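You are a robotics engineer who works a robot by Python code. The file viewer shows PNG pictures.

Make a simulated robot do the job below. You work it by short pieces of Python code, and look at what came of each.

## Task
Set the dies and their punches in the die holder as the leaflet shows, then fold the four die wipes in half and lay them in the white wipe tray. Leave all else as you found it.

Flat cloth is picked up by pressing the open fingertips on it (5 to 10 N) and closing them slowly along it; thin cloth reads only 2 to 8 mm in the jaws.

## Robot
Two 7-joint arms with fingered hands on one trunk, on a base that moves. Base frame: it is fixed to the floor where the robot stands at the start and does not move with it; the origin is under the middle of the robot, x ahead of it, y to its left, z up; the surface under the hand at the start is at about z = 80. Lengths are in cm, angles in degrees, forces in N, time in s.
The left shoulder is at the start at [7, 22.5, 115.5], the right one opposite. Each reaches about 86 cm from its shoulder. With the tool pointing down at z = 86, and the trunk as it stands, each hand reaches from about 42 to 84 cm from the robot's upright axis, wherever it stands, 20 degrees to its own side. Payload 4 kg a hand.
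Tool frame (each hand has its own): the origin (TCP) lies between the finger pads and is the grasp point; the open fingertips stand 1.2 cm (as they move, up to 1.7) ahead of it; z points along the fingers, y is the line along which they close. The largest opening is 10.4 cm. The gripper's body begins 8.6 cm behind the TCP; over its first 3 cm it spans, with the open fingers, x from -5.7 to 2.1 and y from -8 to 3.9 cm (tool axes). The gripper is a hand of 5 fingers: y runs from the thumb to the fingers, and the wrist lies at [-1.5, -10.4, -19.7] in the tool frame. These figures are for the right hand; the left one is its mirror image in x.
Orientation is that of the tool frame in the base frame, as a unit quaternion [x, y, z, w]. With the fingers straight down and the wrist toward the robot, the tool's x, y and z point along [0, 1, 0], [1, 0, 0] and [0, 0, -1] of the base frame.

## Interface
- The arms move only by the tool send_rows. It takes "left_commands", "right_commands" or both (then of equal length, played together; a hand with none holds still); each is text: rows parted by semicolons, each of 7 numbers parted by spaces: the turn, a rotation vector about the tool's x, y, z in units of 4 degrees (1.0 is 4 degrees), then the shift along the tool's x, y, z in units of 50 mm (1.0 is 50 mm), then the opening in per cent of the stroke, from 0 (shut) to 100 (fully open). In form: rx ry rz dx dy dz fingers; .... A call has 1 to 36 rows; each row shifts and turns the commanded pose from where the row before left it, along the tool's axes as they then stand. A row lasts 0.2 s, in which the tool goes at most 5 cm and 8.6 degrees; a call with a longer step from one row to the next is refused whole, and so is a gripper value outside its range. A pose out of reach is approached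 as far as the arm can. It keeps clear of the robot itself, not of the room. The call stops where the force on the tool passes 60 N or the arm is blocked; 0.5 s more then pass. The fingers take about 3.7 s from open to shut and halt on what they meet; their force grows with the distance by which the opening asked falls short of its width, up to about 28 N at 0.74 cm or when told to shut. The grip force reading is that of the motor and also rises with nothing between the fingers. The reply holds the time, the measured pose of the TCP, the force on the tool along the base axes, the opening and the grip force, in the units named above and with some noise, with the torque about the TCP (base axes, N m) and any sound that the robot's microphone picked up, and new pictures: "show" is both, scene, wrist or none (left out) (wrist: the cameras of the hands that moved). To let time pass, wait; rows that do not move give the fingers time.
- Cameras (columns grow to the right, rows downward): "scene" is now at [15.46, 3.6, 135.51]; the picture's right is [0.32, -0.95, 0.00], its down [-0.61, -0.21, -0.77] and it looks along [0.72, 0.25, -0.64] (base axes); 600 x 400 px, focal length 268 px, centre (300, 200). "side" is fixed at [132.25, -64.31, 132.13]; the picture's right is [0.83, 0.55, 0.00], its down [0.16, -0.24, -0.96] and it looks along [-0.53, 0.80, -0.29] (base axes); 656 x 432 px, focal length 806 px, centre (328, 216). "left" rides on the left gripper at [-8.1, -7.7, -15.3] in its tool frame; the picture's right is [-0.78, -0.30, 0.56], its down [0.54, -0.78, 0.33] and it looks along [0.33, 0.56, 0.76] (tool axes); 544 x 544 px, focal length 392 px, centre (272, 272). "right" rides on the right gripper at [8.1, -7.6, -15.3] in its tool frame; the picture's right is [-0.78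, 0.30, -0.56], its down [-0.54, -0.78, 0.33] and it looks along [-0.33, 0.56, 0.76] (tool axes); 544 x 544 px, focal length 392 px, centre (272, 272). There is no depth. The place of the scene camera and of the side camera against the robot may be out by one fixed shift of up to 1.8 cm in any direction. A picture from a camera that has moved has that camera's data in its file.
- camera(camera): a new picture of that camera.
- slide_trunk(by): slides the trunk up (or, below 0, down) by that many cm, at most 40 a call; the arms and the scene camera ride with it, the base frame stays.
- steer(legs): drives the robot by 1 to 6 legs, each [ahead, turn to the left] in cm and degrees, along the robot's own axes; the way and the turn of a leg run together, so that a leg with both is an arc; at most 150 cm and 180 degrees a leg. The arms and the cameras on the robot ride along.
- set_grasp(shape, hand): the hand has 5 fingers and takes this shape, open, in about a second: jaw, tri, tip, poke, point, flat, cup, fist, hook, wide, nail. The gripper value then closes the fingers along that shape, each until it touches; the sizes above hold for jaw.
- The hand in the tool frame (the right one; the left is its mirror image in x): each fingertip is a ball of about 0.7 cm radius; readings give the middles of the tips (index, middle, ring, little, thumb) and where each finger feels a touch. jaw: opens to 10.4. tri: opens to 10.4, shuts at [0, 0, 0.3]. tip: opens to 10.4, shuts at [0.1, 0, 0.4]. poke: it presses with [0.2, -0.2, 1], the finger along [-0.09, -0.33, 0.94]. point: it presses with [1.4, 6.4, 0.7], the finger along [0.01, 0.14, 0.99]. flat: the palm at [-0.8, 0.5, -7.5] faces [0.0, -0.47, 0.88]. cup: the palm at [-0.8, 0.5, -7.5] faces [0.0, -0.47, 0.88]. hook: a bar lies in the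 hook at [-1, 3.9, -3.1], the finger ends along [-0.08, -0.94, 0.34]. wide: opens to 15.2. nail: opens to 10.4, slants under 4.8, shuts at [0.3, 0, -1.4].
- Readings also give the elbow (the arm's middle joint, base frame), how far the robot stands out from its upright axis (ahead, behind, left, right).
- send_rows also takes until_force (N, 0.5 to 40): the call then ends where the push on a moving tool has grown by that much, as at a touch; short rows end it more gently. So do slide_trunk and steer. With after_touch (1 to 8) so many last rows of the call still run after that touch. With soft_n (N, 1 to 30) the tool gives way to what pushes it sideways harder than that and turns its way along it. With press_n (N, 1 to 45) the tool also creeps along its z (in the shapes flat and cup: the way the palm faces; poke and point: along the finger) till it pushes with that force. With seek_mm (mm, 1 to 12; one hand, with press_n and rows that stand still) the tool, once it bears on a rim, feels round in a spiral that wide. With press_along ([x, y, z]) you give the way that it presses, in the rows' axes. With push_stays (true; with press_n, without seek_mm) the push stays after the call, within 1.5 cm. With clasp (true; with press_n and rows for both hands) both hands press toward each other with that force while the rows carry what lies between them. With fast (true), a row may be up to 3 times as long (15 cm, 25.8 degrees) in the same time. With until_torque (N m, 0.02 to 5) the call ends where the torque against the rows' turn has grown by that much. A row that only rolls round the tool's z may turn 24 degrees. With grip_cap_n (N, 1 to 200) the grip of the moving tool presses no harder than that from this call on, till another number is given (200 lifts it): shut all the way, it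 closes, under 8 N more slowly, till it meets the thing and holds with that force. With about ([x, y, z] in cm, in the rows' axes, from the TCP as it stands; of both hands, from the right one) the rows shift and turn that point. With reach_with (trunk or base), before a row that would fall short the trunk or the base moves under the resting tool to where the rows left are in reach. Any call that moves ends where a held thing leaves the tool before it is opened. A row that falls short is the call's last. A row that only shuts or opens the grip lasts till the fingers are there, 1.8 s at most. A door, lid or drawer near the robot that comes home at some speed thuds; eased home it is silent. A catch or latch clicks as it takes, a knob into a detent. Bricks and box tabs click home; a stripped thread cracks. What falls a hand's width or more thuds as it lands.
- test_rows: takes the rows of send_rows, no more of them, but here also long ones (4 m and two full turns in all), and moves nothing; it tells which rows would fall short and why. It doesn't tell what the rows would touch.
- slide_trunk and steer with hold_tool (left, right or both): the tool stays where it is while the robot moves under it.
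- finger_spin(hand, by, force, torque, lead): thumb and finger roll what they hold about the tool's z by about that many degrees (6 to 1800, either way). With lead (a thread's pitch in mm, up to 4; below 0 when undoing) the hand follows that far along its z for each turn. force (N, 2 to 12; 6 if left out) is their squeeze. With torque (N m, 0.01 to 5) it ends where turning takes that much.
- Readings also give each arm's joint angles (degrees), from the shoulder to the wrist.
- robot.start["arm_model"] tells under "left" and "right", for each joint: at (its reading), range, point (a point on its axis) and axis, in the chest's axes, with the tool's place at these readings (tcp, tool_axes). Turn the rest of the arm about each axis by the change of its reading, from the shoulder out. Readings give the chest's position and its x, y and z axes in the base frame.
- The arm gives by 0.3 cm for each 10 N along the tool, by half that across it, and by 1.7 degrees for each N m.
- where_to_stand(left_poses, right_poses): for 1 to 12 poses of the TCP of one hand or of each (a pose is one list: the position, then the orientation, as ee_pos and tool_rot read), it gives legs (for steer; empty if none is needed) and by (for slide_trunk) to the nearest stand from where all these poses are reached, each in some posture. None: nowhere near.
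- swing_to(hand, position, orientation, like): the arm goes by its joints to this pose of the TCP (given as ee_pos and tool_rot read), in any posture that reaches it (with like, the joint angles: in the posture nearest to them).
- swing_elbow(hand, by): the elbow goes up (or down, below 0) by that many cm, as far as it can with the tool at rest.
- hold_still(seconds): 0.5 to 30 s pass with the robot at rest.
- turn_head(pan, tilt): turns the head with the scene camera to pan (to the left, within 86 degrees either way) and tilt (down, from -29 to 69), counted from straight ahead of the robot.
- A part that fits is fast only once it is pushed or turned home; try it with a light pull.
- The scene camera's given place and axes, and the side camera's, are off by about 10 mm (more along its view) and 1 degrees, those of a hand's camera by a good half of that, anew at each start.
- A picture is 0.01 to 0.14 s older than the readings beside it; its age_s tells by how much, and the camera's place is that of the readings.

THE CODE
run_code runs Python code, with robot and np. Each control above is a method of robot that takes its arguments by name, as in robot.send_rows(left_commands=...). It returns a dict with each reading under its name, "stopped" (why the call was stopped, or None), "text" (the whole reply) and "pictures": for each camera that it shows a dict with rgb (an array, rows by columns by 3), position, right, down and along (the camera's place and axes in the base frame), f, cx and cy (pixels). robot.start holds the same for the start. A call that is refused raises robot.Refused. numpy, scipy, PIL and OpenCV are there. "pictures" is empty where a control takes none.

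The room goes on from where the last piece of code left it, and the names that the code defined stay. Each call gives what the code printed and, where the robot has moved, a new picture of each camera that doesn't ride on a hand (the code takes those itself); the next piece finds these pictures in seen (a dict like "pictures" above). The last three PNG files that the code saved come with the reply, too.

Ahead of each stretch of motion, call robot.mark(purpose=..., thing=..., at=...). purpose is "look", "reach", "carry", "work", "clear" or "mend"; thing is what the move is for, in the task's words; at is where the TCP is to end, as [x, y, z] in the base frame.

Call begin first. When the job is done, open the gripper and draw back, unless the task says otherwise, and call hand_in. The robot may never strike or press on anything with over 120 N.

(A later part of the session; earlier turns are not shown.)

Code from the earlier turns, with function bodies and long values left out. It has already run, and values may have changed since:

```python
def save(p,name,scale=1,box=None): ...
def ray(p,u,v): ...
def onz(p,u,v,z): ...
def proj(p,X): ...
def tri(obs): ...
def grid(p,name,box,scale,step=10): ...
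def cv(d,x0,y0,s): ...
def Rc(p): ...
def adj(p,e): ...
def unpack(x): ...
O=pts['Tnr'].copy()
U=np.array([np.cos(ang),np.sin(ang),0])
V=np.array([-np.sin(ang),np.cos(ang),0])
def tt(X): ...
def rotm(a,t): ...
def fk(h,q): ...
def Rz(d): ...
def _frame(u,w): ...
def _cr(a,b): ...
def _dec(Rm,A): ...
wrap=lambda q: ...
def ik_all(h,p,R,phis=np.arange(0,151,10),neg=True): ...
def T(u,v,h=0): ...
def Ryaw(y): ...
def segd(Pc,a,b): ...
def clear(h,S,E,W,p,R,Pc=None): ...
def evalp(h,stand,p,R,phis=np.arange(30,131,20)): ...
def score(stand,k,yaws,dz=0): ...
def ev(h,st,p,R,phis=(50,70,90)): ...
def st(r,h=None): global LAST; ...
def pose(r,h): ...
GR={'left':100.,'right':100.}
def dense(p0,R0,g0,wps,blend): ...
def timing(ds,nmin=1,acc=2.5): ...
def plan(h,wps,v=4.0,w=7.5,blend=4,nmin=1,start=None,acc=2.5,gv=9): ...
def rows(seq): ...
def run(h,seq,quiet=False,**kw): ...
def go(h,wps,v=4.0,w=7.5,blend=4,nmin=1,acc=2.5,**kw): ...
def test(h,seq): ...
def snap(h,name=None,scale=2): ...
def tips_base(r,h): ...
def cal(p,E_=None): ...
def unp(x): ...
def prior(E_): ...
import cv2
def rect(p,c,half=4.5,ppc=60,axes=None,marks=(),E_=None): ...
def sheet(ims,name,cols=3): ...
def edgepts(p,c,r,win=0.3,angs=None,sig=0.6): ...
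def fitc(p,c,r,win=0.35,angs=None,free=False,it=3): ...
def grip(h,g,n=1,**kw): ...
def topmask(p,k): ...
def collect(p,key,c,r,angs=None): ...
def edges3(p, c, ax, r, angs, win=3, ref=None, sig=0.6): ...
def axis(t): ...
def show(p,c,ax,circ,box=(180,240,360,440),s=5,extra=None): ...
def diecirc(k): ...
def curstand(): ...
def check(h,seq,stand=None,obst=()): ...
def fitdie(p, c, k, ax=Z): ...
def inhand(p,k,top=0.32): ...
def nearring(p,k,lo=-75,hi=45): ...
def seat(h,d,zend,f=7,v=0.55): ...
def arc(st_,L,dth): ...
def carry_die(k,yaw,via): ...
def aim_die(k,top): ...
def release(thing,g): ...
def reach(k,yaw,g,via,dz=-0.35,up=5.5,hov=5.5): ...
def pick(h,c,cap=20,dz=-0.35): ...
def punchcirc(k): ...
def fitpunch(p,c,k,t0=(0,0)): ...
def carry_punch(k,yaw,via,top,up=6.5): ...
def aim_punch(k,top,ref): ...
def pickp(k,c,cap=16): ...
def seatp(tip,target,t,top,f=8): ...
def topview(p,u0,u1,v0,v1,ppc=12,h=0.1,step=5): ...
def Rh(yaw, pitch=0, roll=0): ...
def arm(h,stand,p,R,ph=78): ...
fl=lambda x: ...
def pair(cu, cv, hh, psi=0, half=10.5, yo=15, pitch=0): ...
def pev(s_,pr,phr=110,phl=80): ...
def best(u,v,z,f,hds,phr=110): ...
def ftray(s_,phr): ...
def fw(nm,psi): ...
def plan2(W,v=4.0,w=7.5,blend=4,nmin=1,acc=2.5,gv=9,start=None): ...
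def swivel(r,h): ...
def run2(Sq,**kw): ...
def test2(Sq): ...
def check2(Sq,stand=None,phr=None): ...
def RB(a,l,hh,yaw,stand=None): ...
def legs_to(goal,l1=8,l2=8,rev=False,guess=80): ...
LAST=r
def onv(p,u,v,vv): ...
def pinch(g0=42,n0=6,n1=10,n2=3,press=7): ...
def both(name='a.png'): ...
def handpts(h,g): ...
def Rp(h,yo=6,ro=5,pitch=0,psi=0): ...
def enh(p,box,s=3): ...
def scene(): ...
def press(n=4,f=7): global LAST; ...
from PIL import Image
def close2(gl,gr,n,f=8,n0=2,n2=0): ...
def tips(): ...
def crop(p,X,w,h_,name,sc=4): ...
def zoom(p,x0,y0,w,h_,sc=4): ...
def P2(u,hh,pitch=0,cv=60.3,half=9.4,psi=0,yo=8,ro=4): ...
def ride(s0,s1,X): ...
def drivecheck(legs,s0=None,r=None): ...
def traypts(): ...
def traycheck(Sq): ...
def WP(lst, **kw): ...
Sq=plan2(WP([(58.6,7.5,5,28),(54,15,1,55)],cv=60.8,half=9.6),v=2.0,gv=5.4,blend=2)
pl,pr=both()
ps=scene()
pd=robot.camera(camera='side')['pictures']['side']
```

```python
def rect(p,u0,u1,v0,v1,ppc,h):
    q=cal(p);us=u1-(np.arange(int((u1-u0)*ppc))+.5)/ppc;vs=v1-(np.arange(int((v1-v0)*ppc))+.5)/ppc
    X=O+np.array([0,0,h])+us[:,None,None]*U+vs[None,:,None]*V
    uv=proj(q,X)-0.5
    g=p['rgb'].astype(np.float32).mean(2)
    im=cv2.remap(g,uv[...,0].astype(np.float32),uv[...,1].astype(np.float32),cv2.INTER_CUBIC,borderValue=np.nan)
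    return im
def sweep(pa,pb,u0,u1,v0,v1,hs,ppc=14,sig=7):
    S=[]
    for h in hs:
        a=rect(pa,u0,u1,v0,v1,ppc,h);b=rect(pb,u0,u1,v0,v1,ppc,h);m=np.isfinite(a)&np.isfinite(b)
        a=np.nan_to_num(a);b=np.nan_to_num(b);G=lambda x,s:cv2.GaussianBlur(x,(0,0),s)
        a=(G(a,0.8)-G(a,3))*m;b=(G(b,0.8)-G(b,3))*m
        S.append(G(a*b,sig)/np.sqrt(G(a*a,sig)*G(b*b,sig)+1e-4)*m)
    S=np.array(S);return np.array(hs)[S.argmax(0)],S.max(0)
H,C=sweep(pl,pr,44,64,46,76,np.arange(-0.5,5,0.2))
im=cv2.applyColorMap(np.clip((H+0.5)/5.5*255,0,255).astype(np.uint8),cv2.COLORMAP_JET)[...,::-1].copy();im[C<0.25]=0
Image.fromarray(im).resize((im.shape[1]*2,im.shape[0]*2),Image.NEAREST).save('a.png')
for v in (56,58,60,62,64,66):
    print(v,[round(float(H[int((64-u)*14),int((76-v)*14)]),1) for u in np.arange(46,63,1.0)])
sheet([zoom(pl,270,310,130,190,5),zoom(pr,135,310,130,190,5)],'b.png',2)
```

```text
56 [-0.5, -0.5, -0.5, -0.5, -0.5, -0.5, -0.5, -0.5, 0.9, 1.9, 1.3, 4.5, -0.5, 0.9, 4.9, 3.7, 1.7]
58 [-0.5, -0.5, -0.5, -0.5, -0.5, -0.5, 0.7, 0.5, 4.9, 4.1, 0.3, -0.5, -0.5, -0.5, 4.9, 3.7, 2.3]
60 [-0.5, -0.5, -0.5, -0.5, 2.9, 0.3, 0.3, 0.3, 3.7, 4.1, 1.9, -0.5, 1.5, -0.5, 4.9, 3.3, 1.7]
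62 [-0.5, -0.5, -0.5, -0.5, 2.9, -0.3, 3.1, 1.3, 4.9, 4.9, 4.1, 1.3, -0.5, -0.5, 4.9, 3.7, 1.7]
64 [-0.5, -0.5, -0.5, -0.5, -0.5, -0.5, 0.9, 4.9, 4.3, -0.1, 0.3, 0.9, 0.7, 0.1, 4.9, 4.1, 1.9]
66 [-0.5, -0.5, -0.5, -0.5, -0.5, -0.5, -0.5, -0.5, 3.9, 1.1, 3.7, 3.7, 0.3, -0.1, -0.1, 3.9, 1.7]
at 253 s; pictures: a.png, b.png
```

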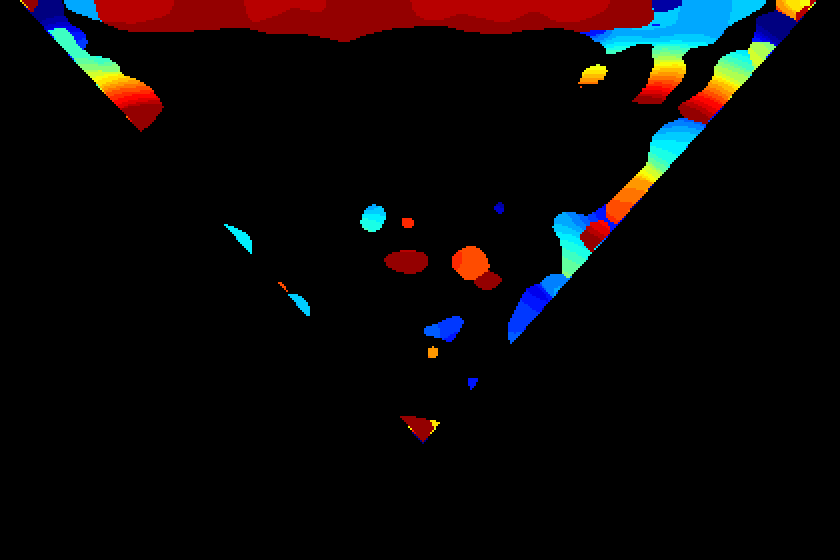

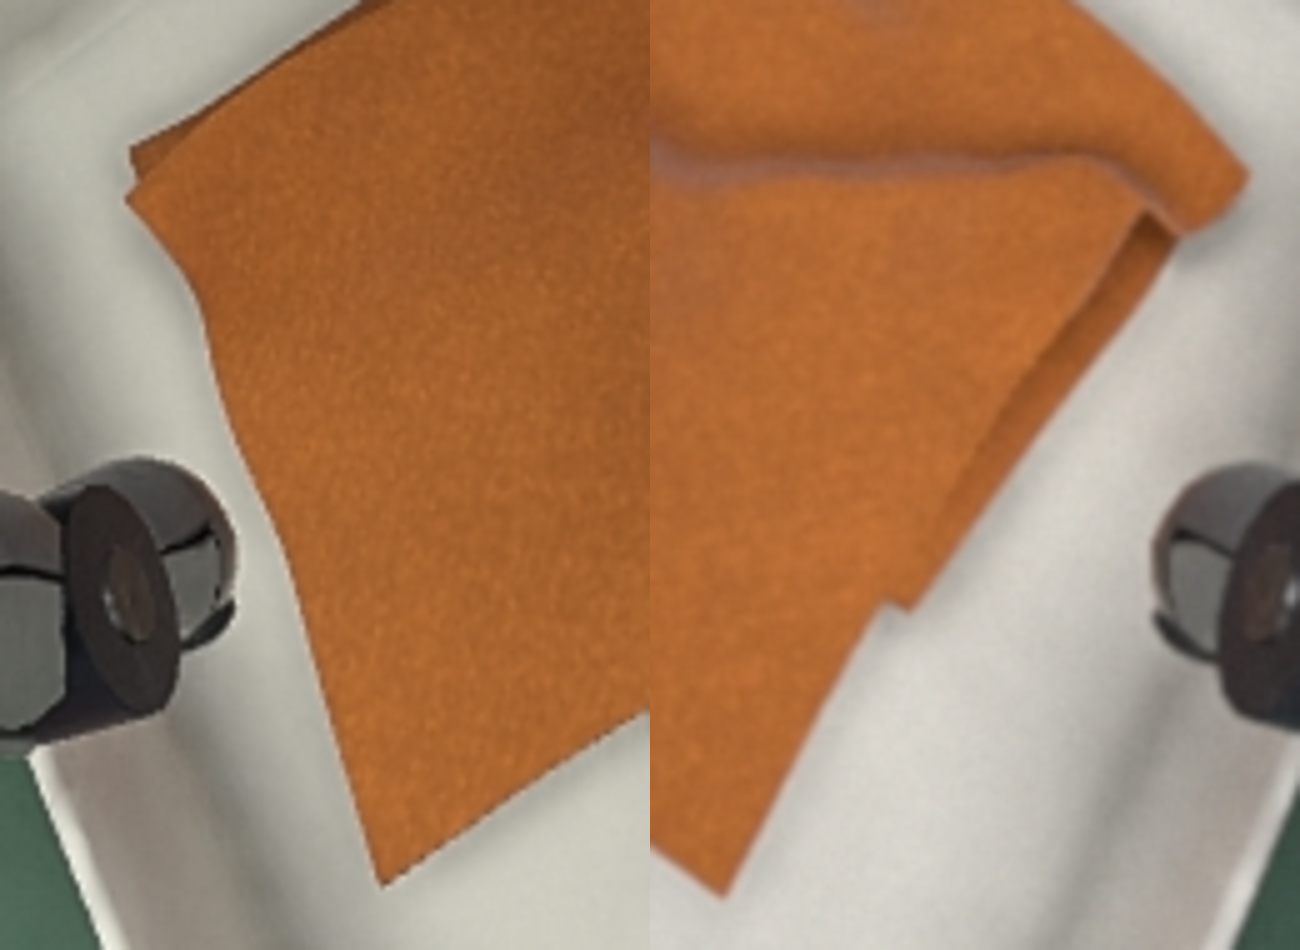

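```python
robot.mark(purpose='work',thing='orange die wipe',at=[float(x) for x in T(57.3,52,2)])
Sq=plan2(WP([(54.2,5.5,3,14),(54.3,2.45,3,12)],cv=61.3,half=9.6),v=1.7,gv=5.4,blend=2);traycheck(Sq);check2(Sq)
run2(Sq);tips()
press(5,2);tips();pl,pr=both()
```

```text
left tray clear (1.0, 10)
right tray clear (1.6, 10)
left phi 42 reach max 56.6 margin 32 arm clear 13.3 hand clear (21.5, 7)
right phi 113 reach max 57.2 margin 30 arm clear 6.4 hand clear (21.5, 7)
hand-hand 1.2 rows 12
t 255.6 stop None base [5.38, 57.01, 17.2] chest [5.25, 56.96, 130.24]
  left [68.5, 81.87, 87.5] T [54.16 70.88  2.41] [0.612, 0.79, 0.002, 0.044] F [-0.2, -1.1, 1.3] w 1.3 g 0.0 
    q [44.2, 8.6, -49.1, 63.2, 14.1, -56.4, 42.1] elbT [19.19 95.16 22.51]
  right [75.94, 64.18, 87.5] T [54.25 51.69  2.41] [0.496, 0.867, 0.042, -0.012] F [0.4, 0.0, -1.1] w 1.26 g 0.1 
    q [78.6, 23.3, -117.8, 60.8, 59.7, -22.2, 56.4] elbT [20.17 34.89 38.11]
    left rows 12 err [-0.13 -0.07 -0.04] [-0.36  0.18  0.02] swivel,clear (41, 13.2)
    right rows 12 err [-0.04 -0.03 -0.04] [ 0.02  0.05 -0.18] swivel,clear (114, 6.6)
left [array([54.96, 70.1 ,  2.24]), array([55.42, 71.74,  2.1 ]), array([55.9 , 73.48,  2.4 ]), array([56.26, 74.83,  3.47]), array([53.8 , 70.91,  2.39])]
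right [array([55.51, 52.49,  2.08]), array([55.79, 50.85,  2.03]), array([55.96, 49.16,  2.32]), array([56.41, 47.58,  3.4 ]), array([52.93, 51.52,  2.01])]
press None [(array([54.2 , 70.9 ,  2.37]), [0.3, -1.0, 1.6], [0.21, 0.08, 0.2], 1.13), (array([54.26, 51.74,  1.84]), [1.0, 0.5, -1.2], [0.22, 0.1, 0.26], 1.26)]
left [array([55.42, 70.13,  2.09]), array([55.79, 71.77,  1.98]), array([55.93, 73.5 ,  2.37]), array([56.29, 74.85,  3.44]), array([52.85, 71.06,  1.97])]
right [array([55.52, 52.54,  1.51]), array([55.8 , 50.9 ,  1.46]), array([55.97, 49.21,  1.75]), array([56.42, 47.63,  2.83]), array([52.94, 51.57,  1.44])]
pic 101
pic 102
at 257 s; pictures: scene, side, a.png
```

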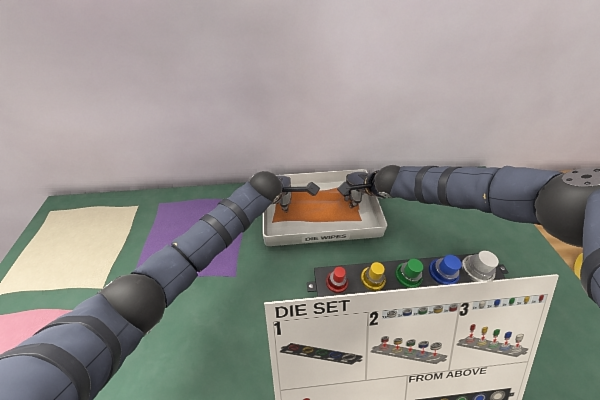

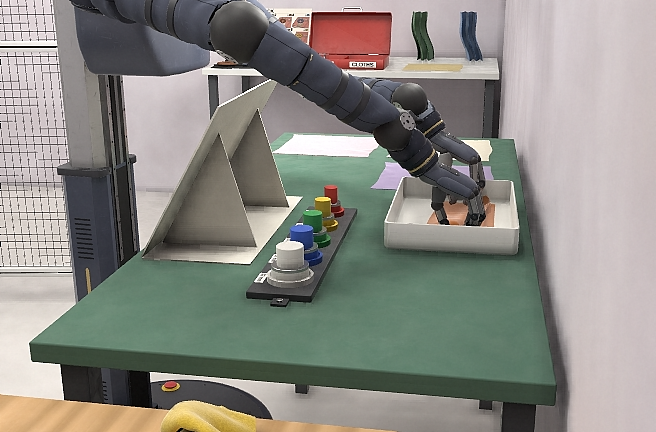

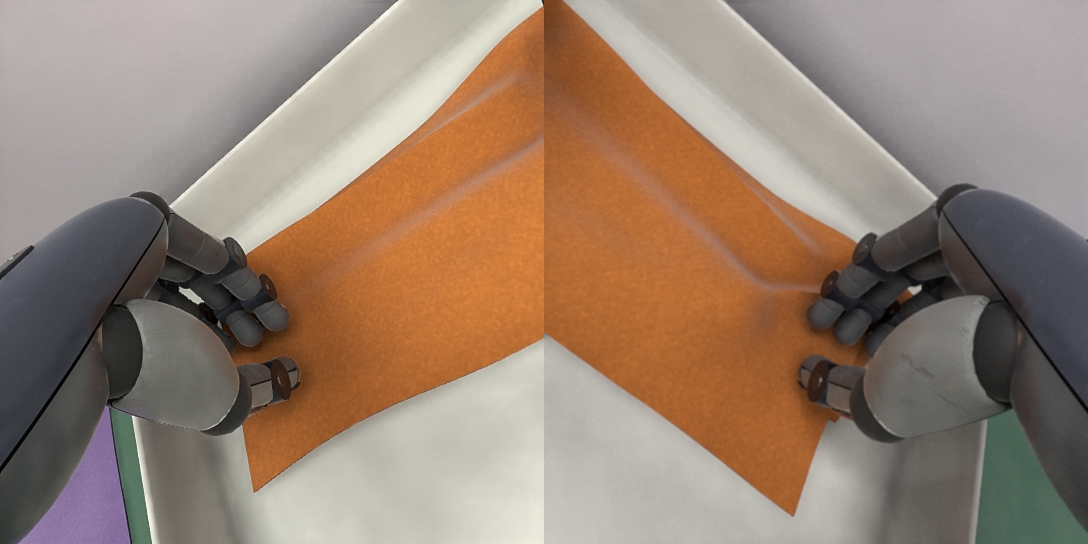

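```python
def steps(dl,dr,n,gl=None,gr=None,**kw):
    # shift in table axes (u,v,h), n rows
    cmd={}
    for h,d,g in(('left',dl,gl),('right',dr,gr)):
        if d is None: continue
        p,R=pose(LAST,h);D=R.T@(T(*d)-T(0,0,0))/n/5.0;g=GR[h] if g is None else g
        cmd[h+'_commands']='; '.join('0 0 0 %.4f %.4f %.4f %.1f'%(*D,x) for x in np.linspace(GR[h],g,n+1)[1:]);GR[h]=g
    r=robot.send_rows(**cmd,**kw)
    global LAST;LAST=r
    print('t',r['time_s'],r['stopped'],[(tt(r[h+'_ee_pos']),r[h+'_wrist_force'],r[h+'_gripper_width'],r[h+'_grip_force']) for h in('left','right')])
    for ln in r['text'].split('\n'):
        if 'sound' in ln or 'touch' in ln or 'heard' in ln: print('    ',ln)
    return r
steps((0,0,-0.8),(0,0,-0.3),3);tips()
```

```text
Traceback (most recent call last):
  File "code105", line 9
SyntaxError: name 'LAST' is used prior to global declaration
at 257 s; pictures: none, as the robot has not moved
```

```python
def steps(dl,dr,n,gl=None,gr=None,**kw):
    global LAST
    cmd={}
    for h,d,g in(('left',dl,gl),('right',dr,gr)):
        if d is None: continue
        p,R=pose(LAST,h);D=R.T@(T(*d)-T(0,0,0))/n/5.0;g=GR[h] if g is None else g
        cmd[h+'_commands']='; '.join('0 0 0 %.4f %.4f %.4f %.1f'%(*D,x) for x in np.linspace(GR[h],g,n+1)[1:]);GR[h]=g
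    r=robot.send_rows(**cmd,**kw);LAST=r
    print('t',r['time_s'],r['stopped'],[(tt(r[h+'_ee_pos']),r[h+'_wrist_force'],r[h+'_gripper_width'],r[h+'_grip_force']) for h in('left','right')])
    for ln in r['text'].split('\n'):
        if 'sound' in ln or 'touch' in ln or 'heard' in ln: print('    ',ln)
    return r
steps((0,0,-0.8),(0,0,-0.3),3);tips()
```

```text
t 258.0 None [(array([54.13, 70.88,  1.8 ]), [-0.3, -1.4, 3.6], 1.15, 0.1), (array([54.29, 51.75,  1.85]), [1.1, -0.7, 4.4], 0.99, 0.0)]
left [array([55.36, 70.11,  1.52]), array([55.73, 71.75,  1.41]), array([55.87, 73.47,  1.8 ]), array([56.23, 74.83,  2.87]), array([52.79, 71.05,  1.4 ])]
right [array([55.54, 52.55,  1.52]), array([55.83, 50.91,  1.47]), array([55.99, 49.23,  1.76]), array([56.44, 47.64,  2.84]), array([53.  , 51.63,  1.41])]
at 258 s; pictures: scene, side
```

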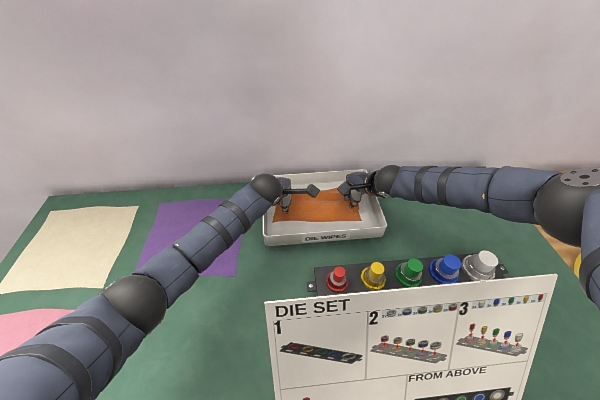

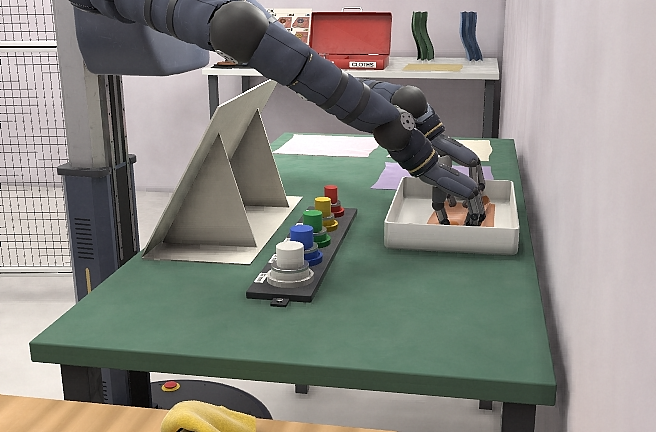

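```python
p,R=pose(LAST,'right');f=lambda d:'0 0 0 %.4f %.4f %.4f 12'%tuple(R.T@(T(*d)-T(0,0,0))/5)
rr='; '.join([f((0.1,0,0.13))]+[f((0.45,0.04,0))]*6)
r=robot.send_rows(right_commands=rr);st(r);pl,pr=both()
sheet([topview(pl,40,66,43,79,16,h=0.7),topview(pr,40,66,43,79,16,h=0.7)],'b.png',2)
```

```text
t 259.9 stop None base [5.38, 57.01, 17.2] chest [5.1, 56.94, 130.24]
  left [68.48, 81.86, 86.85] T [54.13 70.88  1.76] [0.611, 0.79, 0.003, 0.044] F [-0.8, -2.1, 3.8] w 1.28 g 5.7 
    q [44.0, 8.1, -49.1, 61.7, 13.8, -55.1, 42.0] elbT [19.17 94.85 22.41]
  right [78.29, 65.51, 86.92] T [56.93 52.02  1.83] [0.496, 0.867, 0.042, -0.013] F [-1.7, -0.5, 2.6] w 1.09 g 0.1 
    q [76.3, 17.5, -117.0, 48.2, 76.5, -20.2, 39.1] elbT [21.06 38.09 36.71]
pic 103
pic 104
at 260 s; pictures: scene, side, a.png, b.png
```

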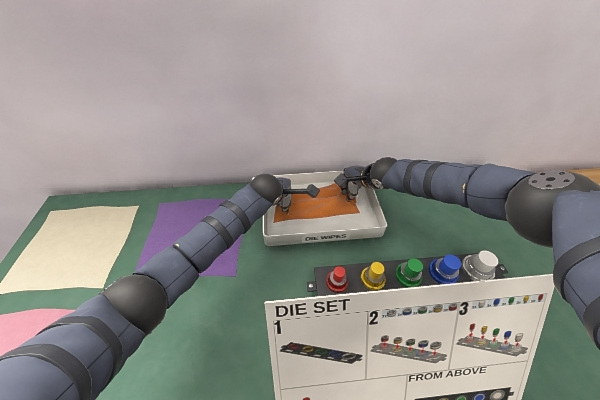

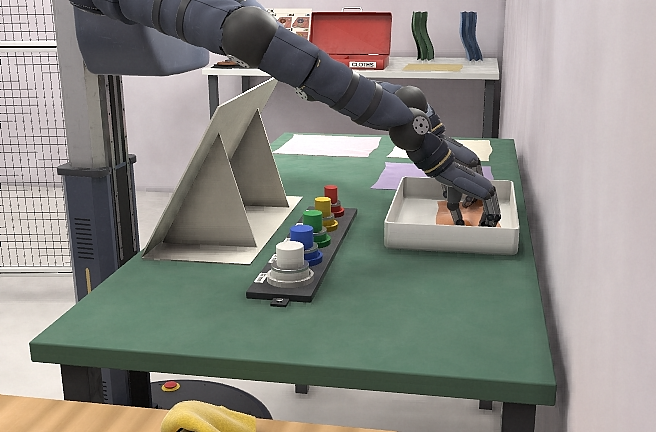

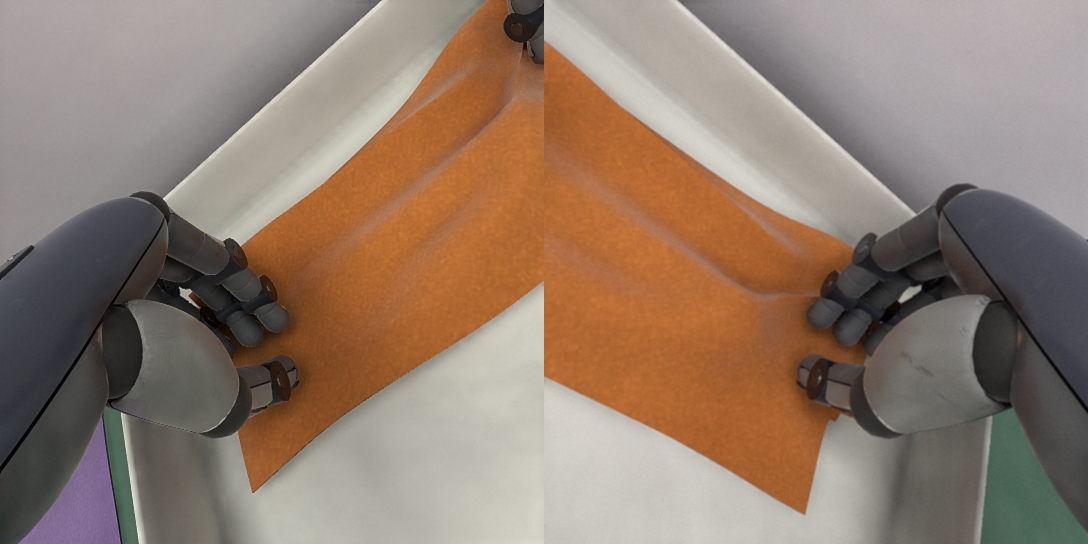

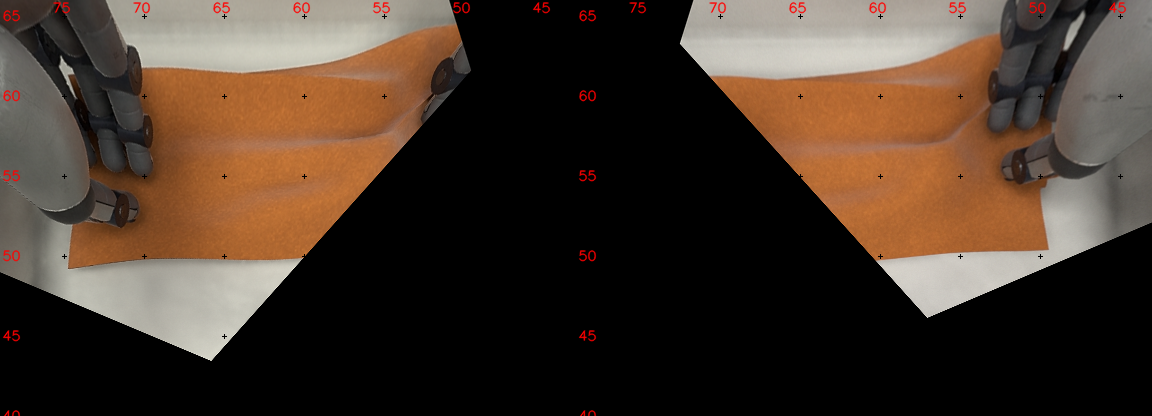

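```python
R0r=Rp('right',8,4,0)
S=plan2({'right':[(T(56.8,52.1,3.4),pose(LAST,'right')[1],12),(T(49.9,52.5,3.3),R0r,12),(T(49.85,52.5,1.65),R0r,12)]},v=1.6,blend=1);traycheck(S);check2(S)
run2(S);tips();pl,pr=both()
sheet([topview(pl,40,66,43,79,16,h=0.7),topview(pr,40,66,43,79,16,h=0.7)],'b.png',2)
```

```text
right tray clear (2.0, 0)
right phi 114 reach max 60.1 margin 28 arm clear 5.7 hand clear (18.6, 7)
t 262.2 stop None base [5.38, 57.01, 17.2] chest [5.18, 56.96, 130.15]
  left [68.54, 81.88, 86.79] T [54.2  70.88  1.7 ] [0.611, 0.79, 0.003, 0.044] F [1.1, -2.0, 3.3] w 0.92 g 0.6 
    q [44.0, 8.2, -49.1, 61.8, 13.8, -55.2, 42.0] elbT [19.21 94.94 22.31]
  right [71.73, 63.3, 86.72] T [50.02 52.49  1.63] [0.493, 0.869, 0.024, -0.027] F [0.5, 1.0, 1.1] w 1.2 g 0.0 
    q [78.6, 27.6, -117.1, 71.3, 51.2, -26.8, 64.6] elbT [19.06 32.75 38.21]
    right rows 9 err [ 0.16  0.06 -0.02] [ 0.23 -0.22  0.32] swivel,clear (112, 5.7)
left [array([55.11, 70.17,  1.42]), array([55.54, 71.8 ,  1.31]), array([55.12, 73.53,  1.62]), array([55.44, 75.11,  2.58]), array([53.16, 70.85,  1.39])]
right [array([51.26, 53.3 ,  1.24]), array([51.44, 51.61,  1.21]), array([51.75, 49.98,  1.46]), array([52.26, 48.4 ,  2.51]), array([48.61, 52.32,  1.31])]
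pic 105
pic 106
at 262 s; pictures: scene, side, a.png, b.png
```

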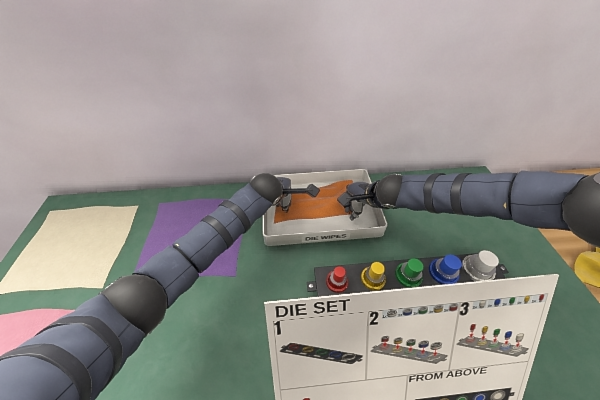

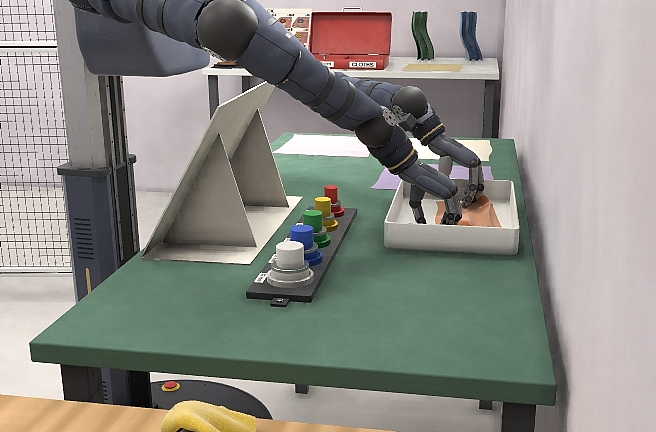

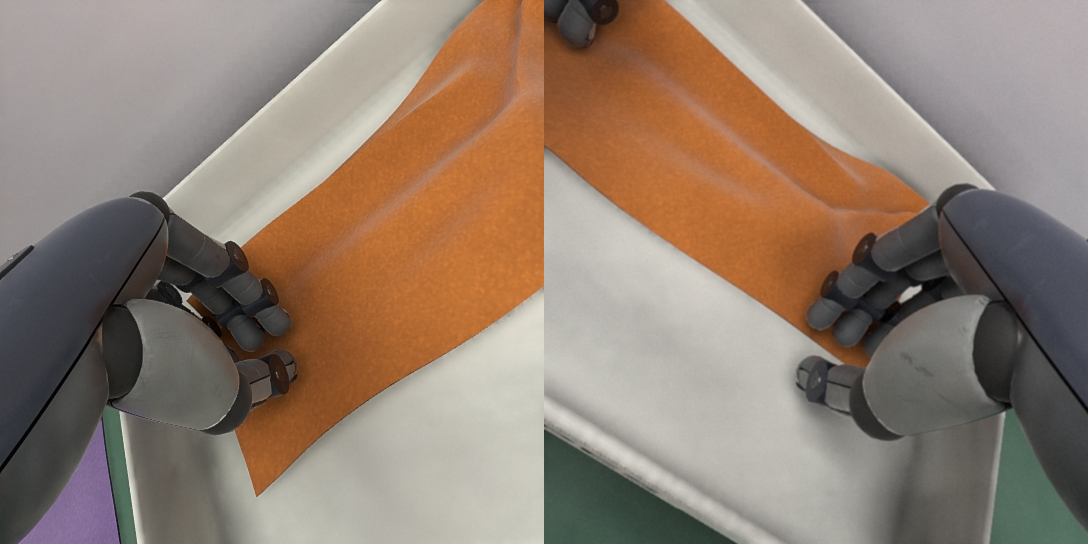

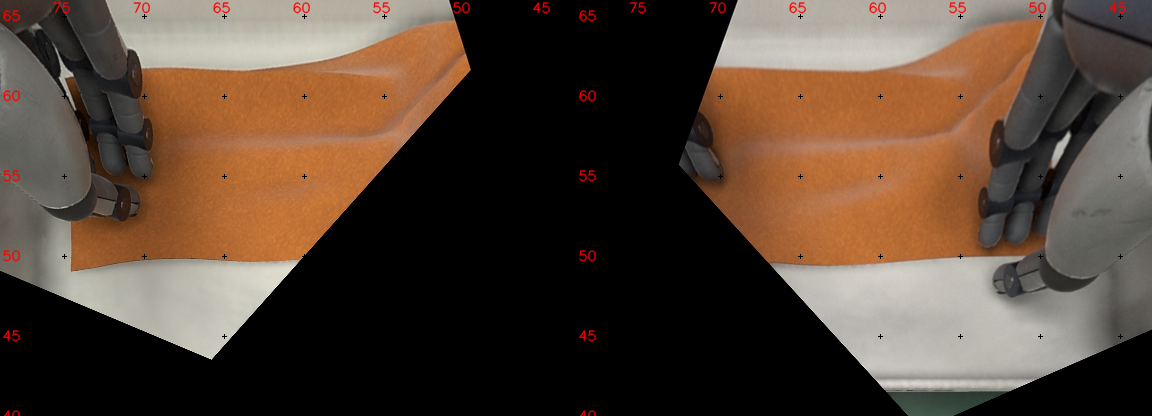

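```python
p,R=pose(LAST,'right');f=lambda d:'0 0 0 %.4f %.4f %.4f 12'%tuple(R.T@(T(*d)-T(0,0,0))/5)
rr='; '.join([f((0.1,0,-0.14))]+[f((0.46,0.05,0))]*6)
r=robot.send_rows(right_commands=rr);st(r);pl,pr=both()
sheet([topview(pl,40,66,43,79,16,h=0.7),topview(pr,40,66,43,79,16,h=0.7)],'b.png',2)
```

```text
t 264.1 stop None base [5.38, 57.01, 17.2] chest [5.13, 56.94, 130.19]
  left [68.5, 81.86, 86.79] T [54.15 70.87  1.7 ] [0.612, 0.79, 0.003, 0.044] F [0.9, -1.9, 3.1] w 0.94 g 0.3 
    q [44.0, 8.2, -49.1, 61.7, 13.7, -55.1, 42.1] elbT [19.17 94.85 22.31]
  right [74.21, 64.63, 86.67] T [52.82 52.77  1.58] [0.493, 0.869, 0.024, -0.025] F [-0.3, 0.0, 3.7] w 1.47 g 0.1 
    q [79.3, 22.3, -120.0, 61.9, 62.6, -23.1, 56.3] elbT [20.4  35.44 38.31]
pic 107
pic 108
at 264 s; pictures: scene, side, a.png, b.png
```

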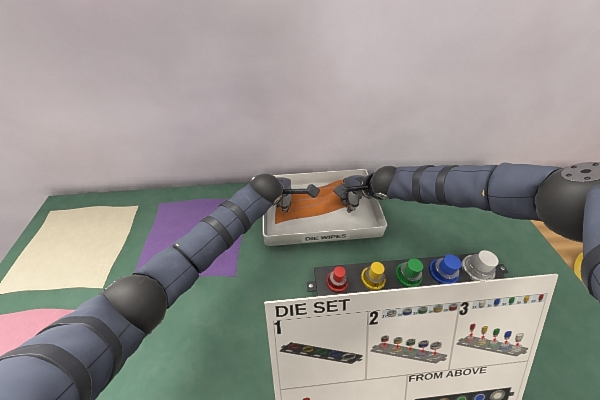

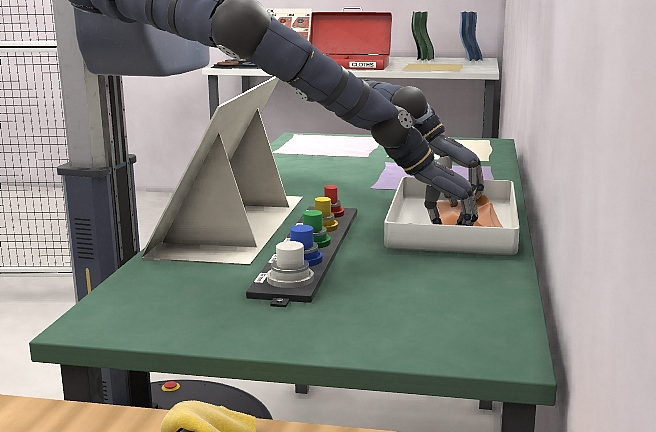

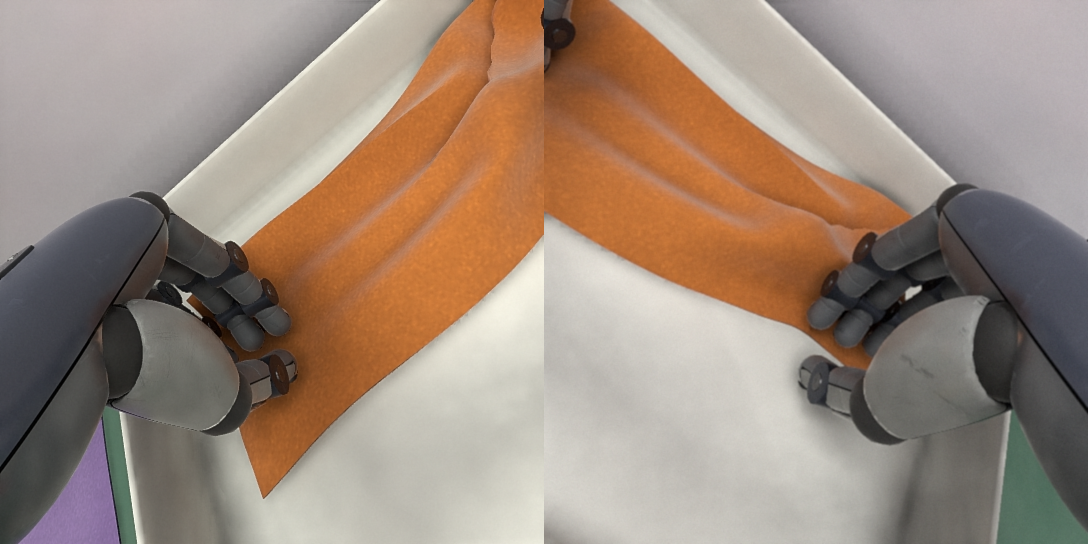

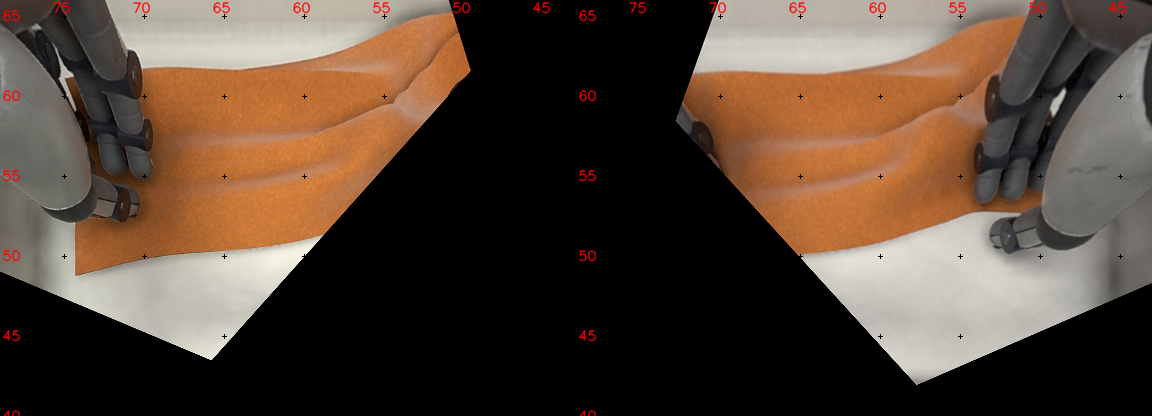

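```python
R3r=Rp('right',8,4,3.5)
S=plan2({'right':[(T(52.9,52.8,3.0),R0r,12),(T(56.5,52.6,3.0),R3r,12),(T(56.6,52.6,1.7),R3r,12),(T(56.6,52.6,1.68),R3r,12)]},v=1.3,blend=0.7);traycheck(S)
run2(S);tips();pl,pr=both('b.png')
steps(None,(-4.6,-0.4,0),8);tips();pl,pr=both()
sheet([topview(pl,40,66,43,79,16,h=0.7),topview(pr,40,66,43,79,16,h=0.7)],'c.png',2)
```

```text
right tray clear (2.5, 6)
t 266.1 stop None base [5.38, 57.01, 17.2] chest [5.1, 56.93, 130.2]
  left [68.48, 81.86, 86.78] T [54.13 70.88  1.69] [0.611, 0.79, 0.003, 0.044] F [0.8, -1.9, 3.1] w 0.97 g 0.4 
    q [44.0, 8.1, -49.1, 61.7, 13.7, -55.1, 42.1] elbT [19.17 94.85 22.31]
  right [77.78, 65.89, 86.73] T [56.6  52.56  1.64] [0.497, 0.867, 0.042, -0.009] F [-0.8, -1.4, 4.4] w 1.2 g 0.0 
    q [76.8, 17.4, -118.3, 49.9, 71.2, -20.2, 45.7] elbT [21.19 38.14 36.81]
    right rows 8 err [ 0.02 -0.03 -0.04] [-0.34  0.22 -0.3 ] swivel,clear (115, 5.9)
     right_touch: [-, -, -, -, [0.35, -1.65, 1.13]]
left [array([55.05, 70.17,  1.41]), array([55.48, 71.81,  1.3 ]), array([55.05, 73.54,  1.61]), array([55.37, 75.12,  2.57]), array([53.1 , 70.85,  1.38])]
right [array([57.86, 53.36,  1.31]), array([58.02, 51.71,  1.31]), array([58.31, 50.03,  1.57]), array([58.75, 48.46,  2.65]), array([55.29, 52.28,  1.2 ])]
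pic 109
pic 110
t 268.2 None [(array([54.16, 70.87,  1.69]), [0.2, -2.1, 3.7], 0.97, 0.7), (array([52.  , 52.14,  1.5 ]), [2.1, 0.9, 2.0], 1.03, 0.6)]
     right_touch: [-, -, -, -, [0.4, -1.22, 1.06]]
left [array([55.07, 70.16,  1.41]), array([55.51, 71.79,  1.3 ]), array([55.08, 73.53,  1.61]), array([55.4 , 75.1 ,  2.57]), array([53.13, 70.84,  1.38])]
right [array([52.91, 52.93,  1.34]), array([53.34, 51.24,  1.22]), array([52.96, 49.54,  1.42]), array([53.39, 47.92,  2.46]), array([50.98, 52.06,  1.3 ])]
pic 111
pic 112
at 268 s; pictures: scene, side, b.png, a.png, c.png
```

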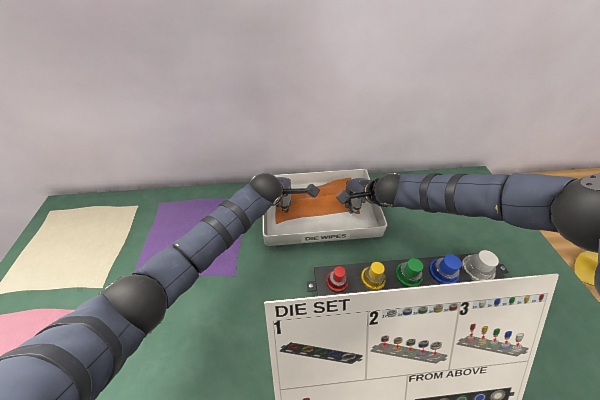

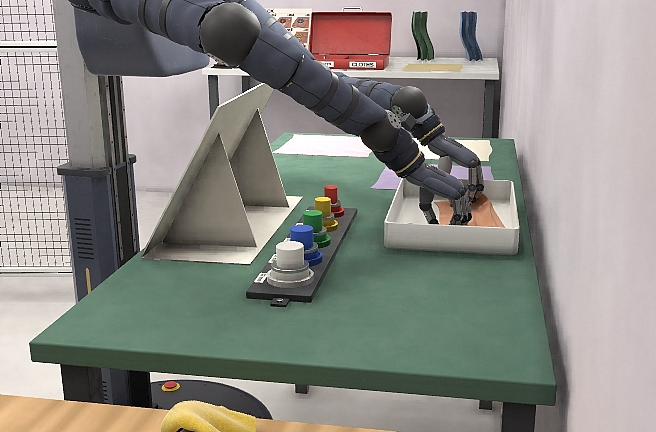

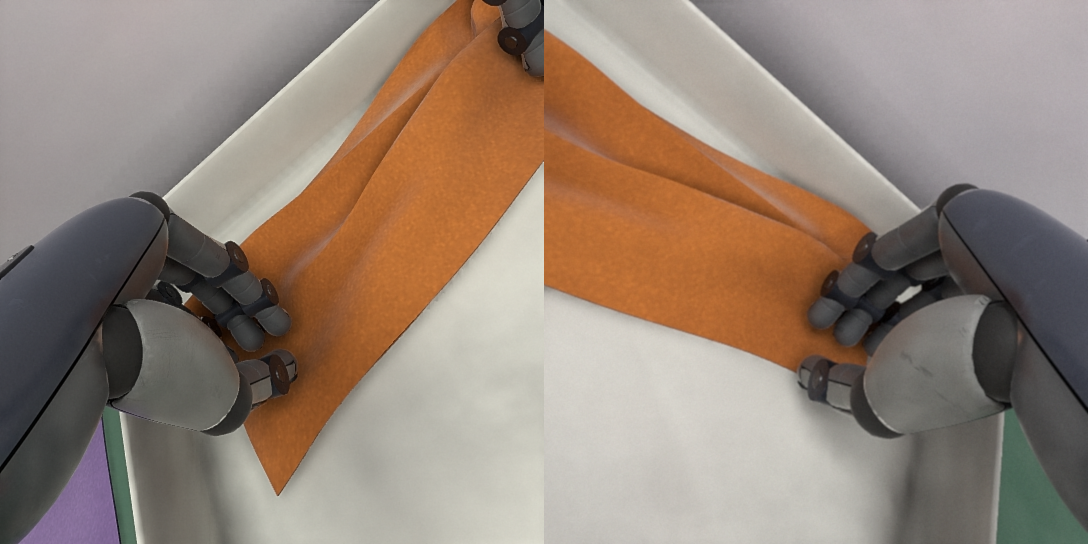

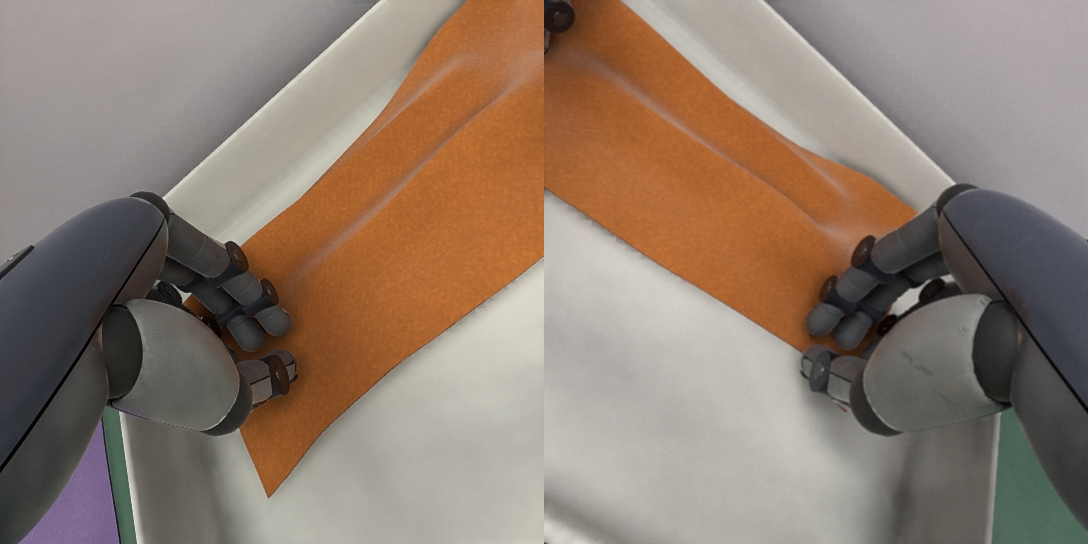

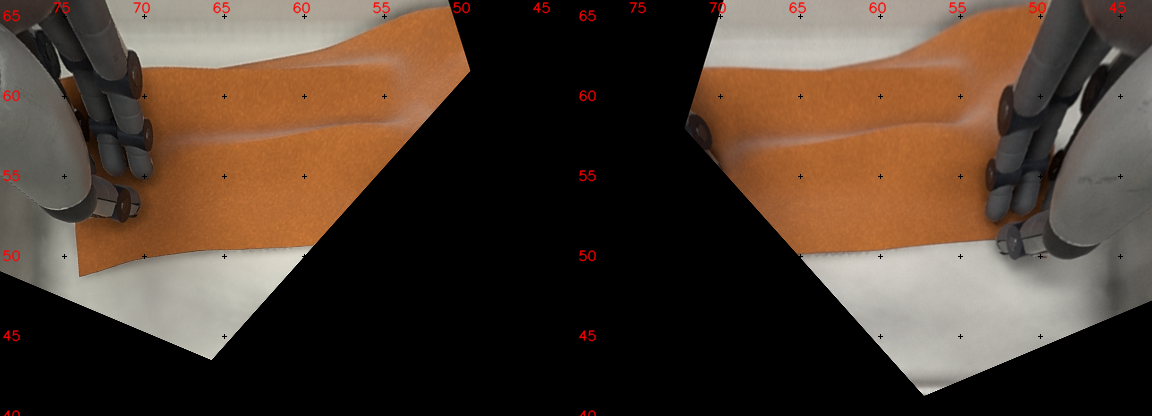

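```python
robot.mark(purpose='clear',thing='orange die wipe',at=[float(x) for x in T(53,51.6,11)])
W={'left':[(T(54.15,70.87,5),Rp('left',8,4,3),14),(T(53,70.8,11),Rp('left',8,4,1),45)],'right':[(T(52,52.1,5),R3r,14),(T(53,51.6,11),Rp('right',8,4,1),45)]}
Sq=plan2(W,v=1.7,gv=5.4,blend=2);traycheck(Sq);check2(Sq)
run2(Sq);pl,pr=both();ps=scene()
sheet([topview(pl,40,66,43,79,16,h=0.7),topview(pr,40,66,43,79,16,h=0.7),topview(ps,40,66,43,79,16,h=0.7)],'b.png',2)
pd=robot.camera(camera='side')['pictures']['side'];pd['cam']='side'
Image.fromarray(zoom(pd,375,160,160,100,7)).save('c.png')
```

```text
left tray clear (1.1, 0)
right tray clear (2.1, 0)
left phi 41 reach max 57.0 margin 31 arm clear 13.1 hand clear (21.1, 7)
right phi 112 reach max 55.5 margin 30 arm clear 5.4 hand clear (19.3, 3)
hand-hand 1.1 rows 11
t 270.9 stop None base [5.38, 57.01, 17.2] chest [5.25, 56.96, 130.21]
  left [67.48, 81.33, 95.95] T [53.01 70.77 10.86] [0.613, 0.789, -0.007, 0.033] F [1.4, -1.2, -1.1] w 4.6 g 0.1 
    q [47.6, 10.7, -46.3, 75.6, 18.0, -71.6, 40.5] elbT [20.64 96.3  24.11]
  right [74.89, 63.58, 95.9] T [53.05 51.54 10.81] [0.496, 0.868, 0.027, -0.024] F [0.6, 0.5, -3.0] w 4.54 g 0.1 
    q [90.5, 28.5, -119.7, 73.4, 68.7, -29.7, 53.2] elbT [19.46 32.15 44.41]
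    left rows 11 err [ 0.02 -0.02 -0.14] [ 0.37 -0.05 -0.18] swivel,clear (40, 13.5)
    right rows 11 err [ 0.07 -0.04 -0.19] [-0.03  0.25 -0.05] swivel,clear (115, 11.9)
pic 113
pic 114
at 271 s; pictures: scene, side, a.png, b.png, c.png
```

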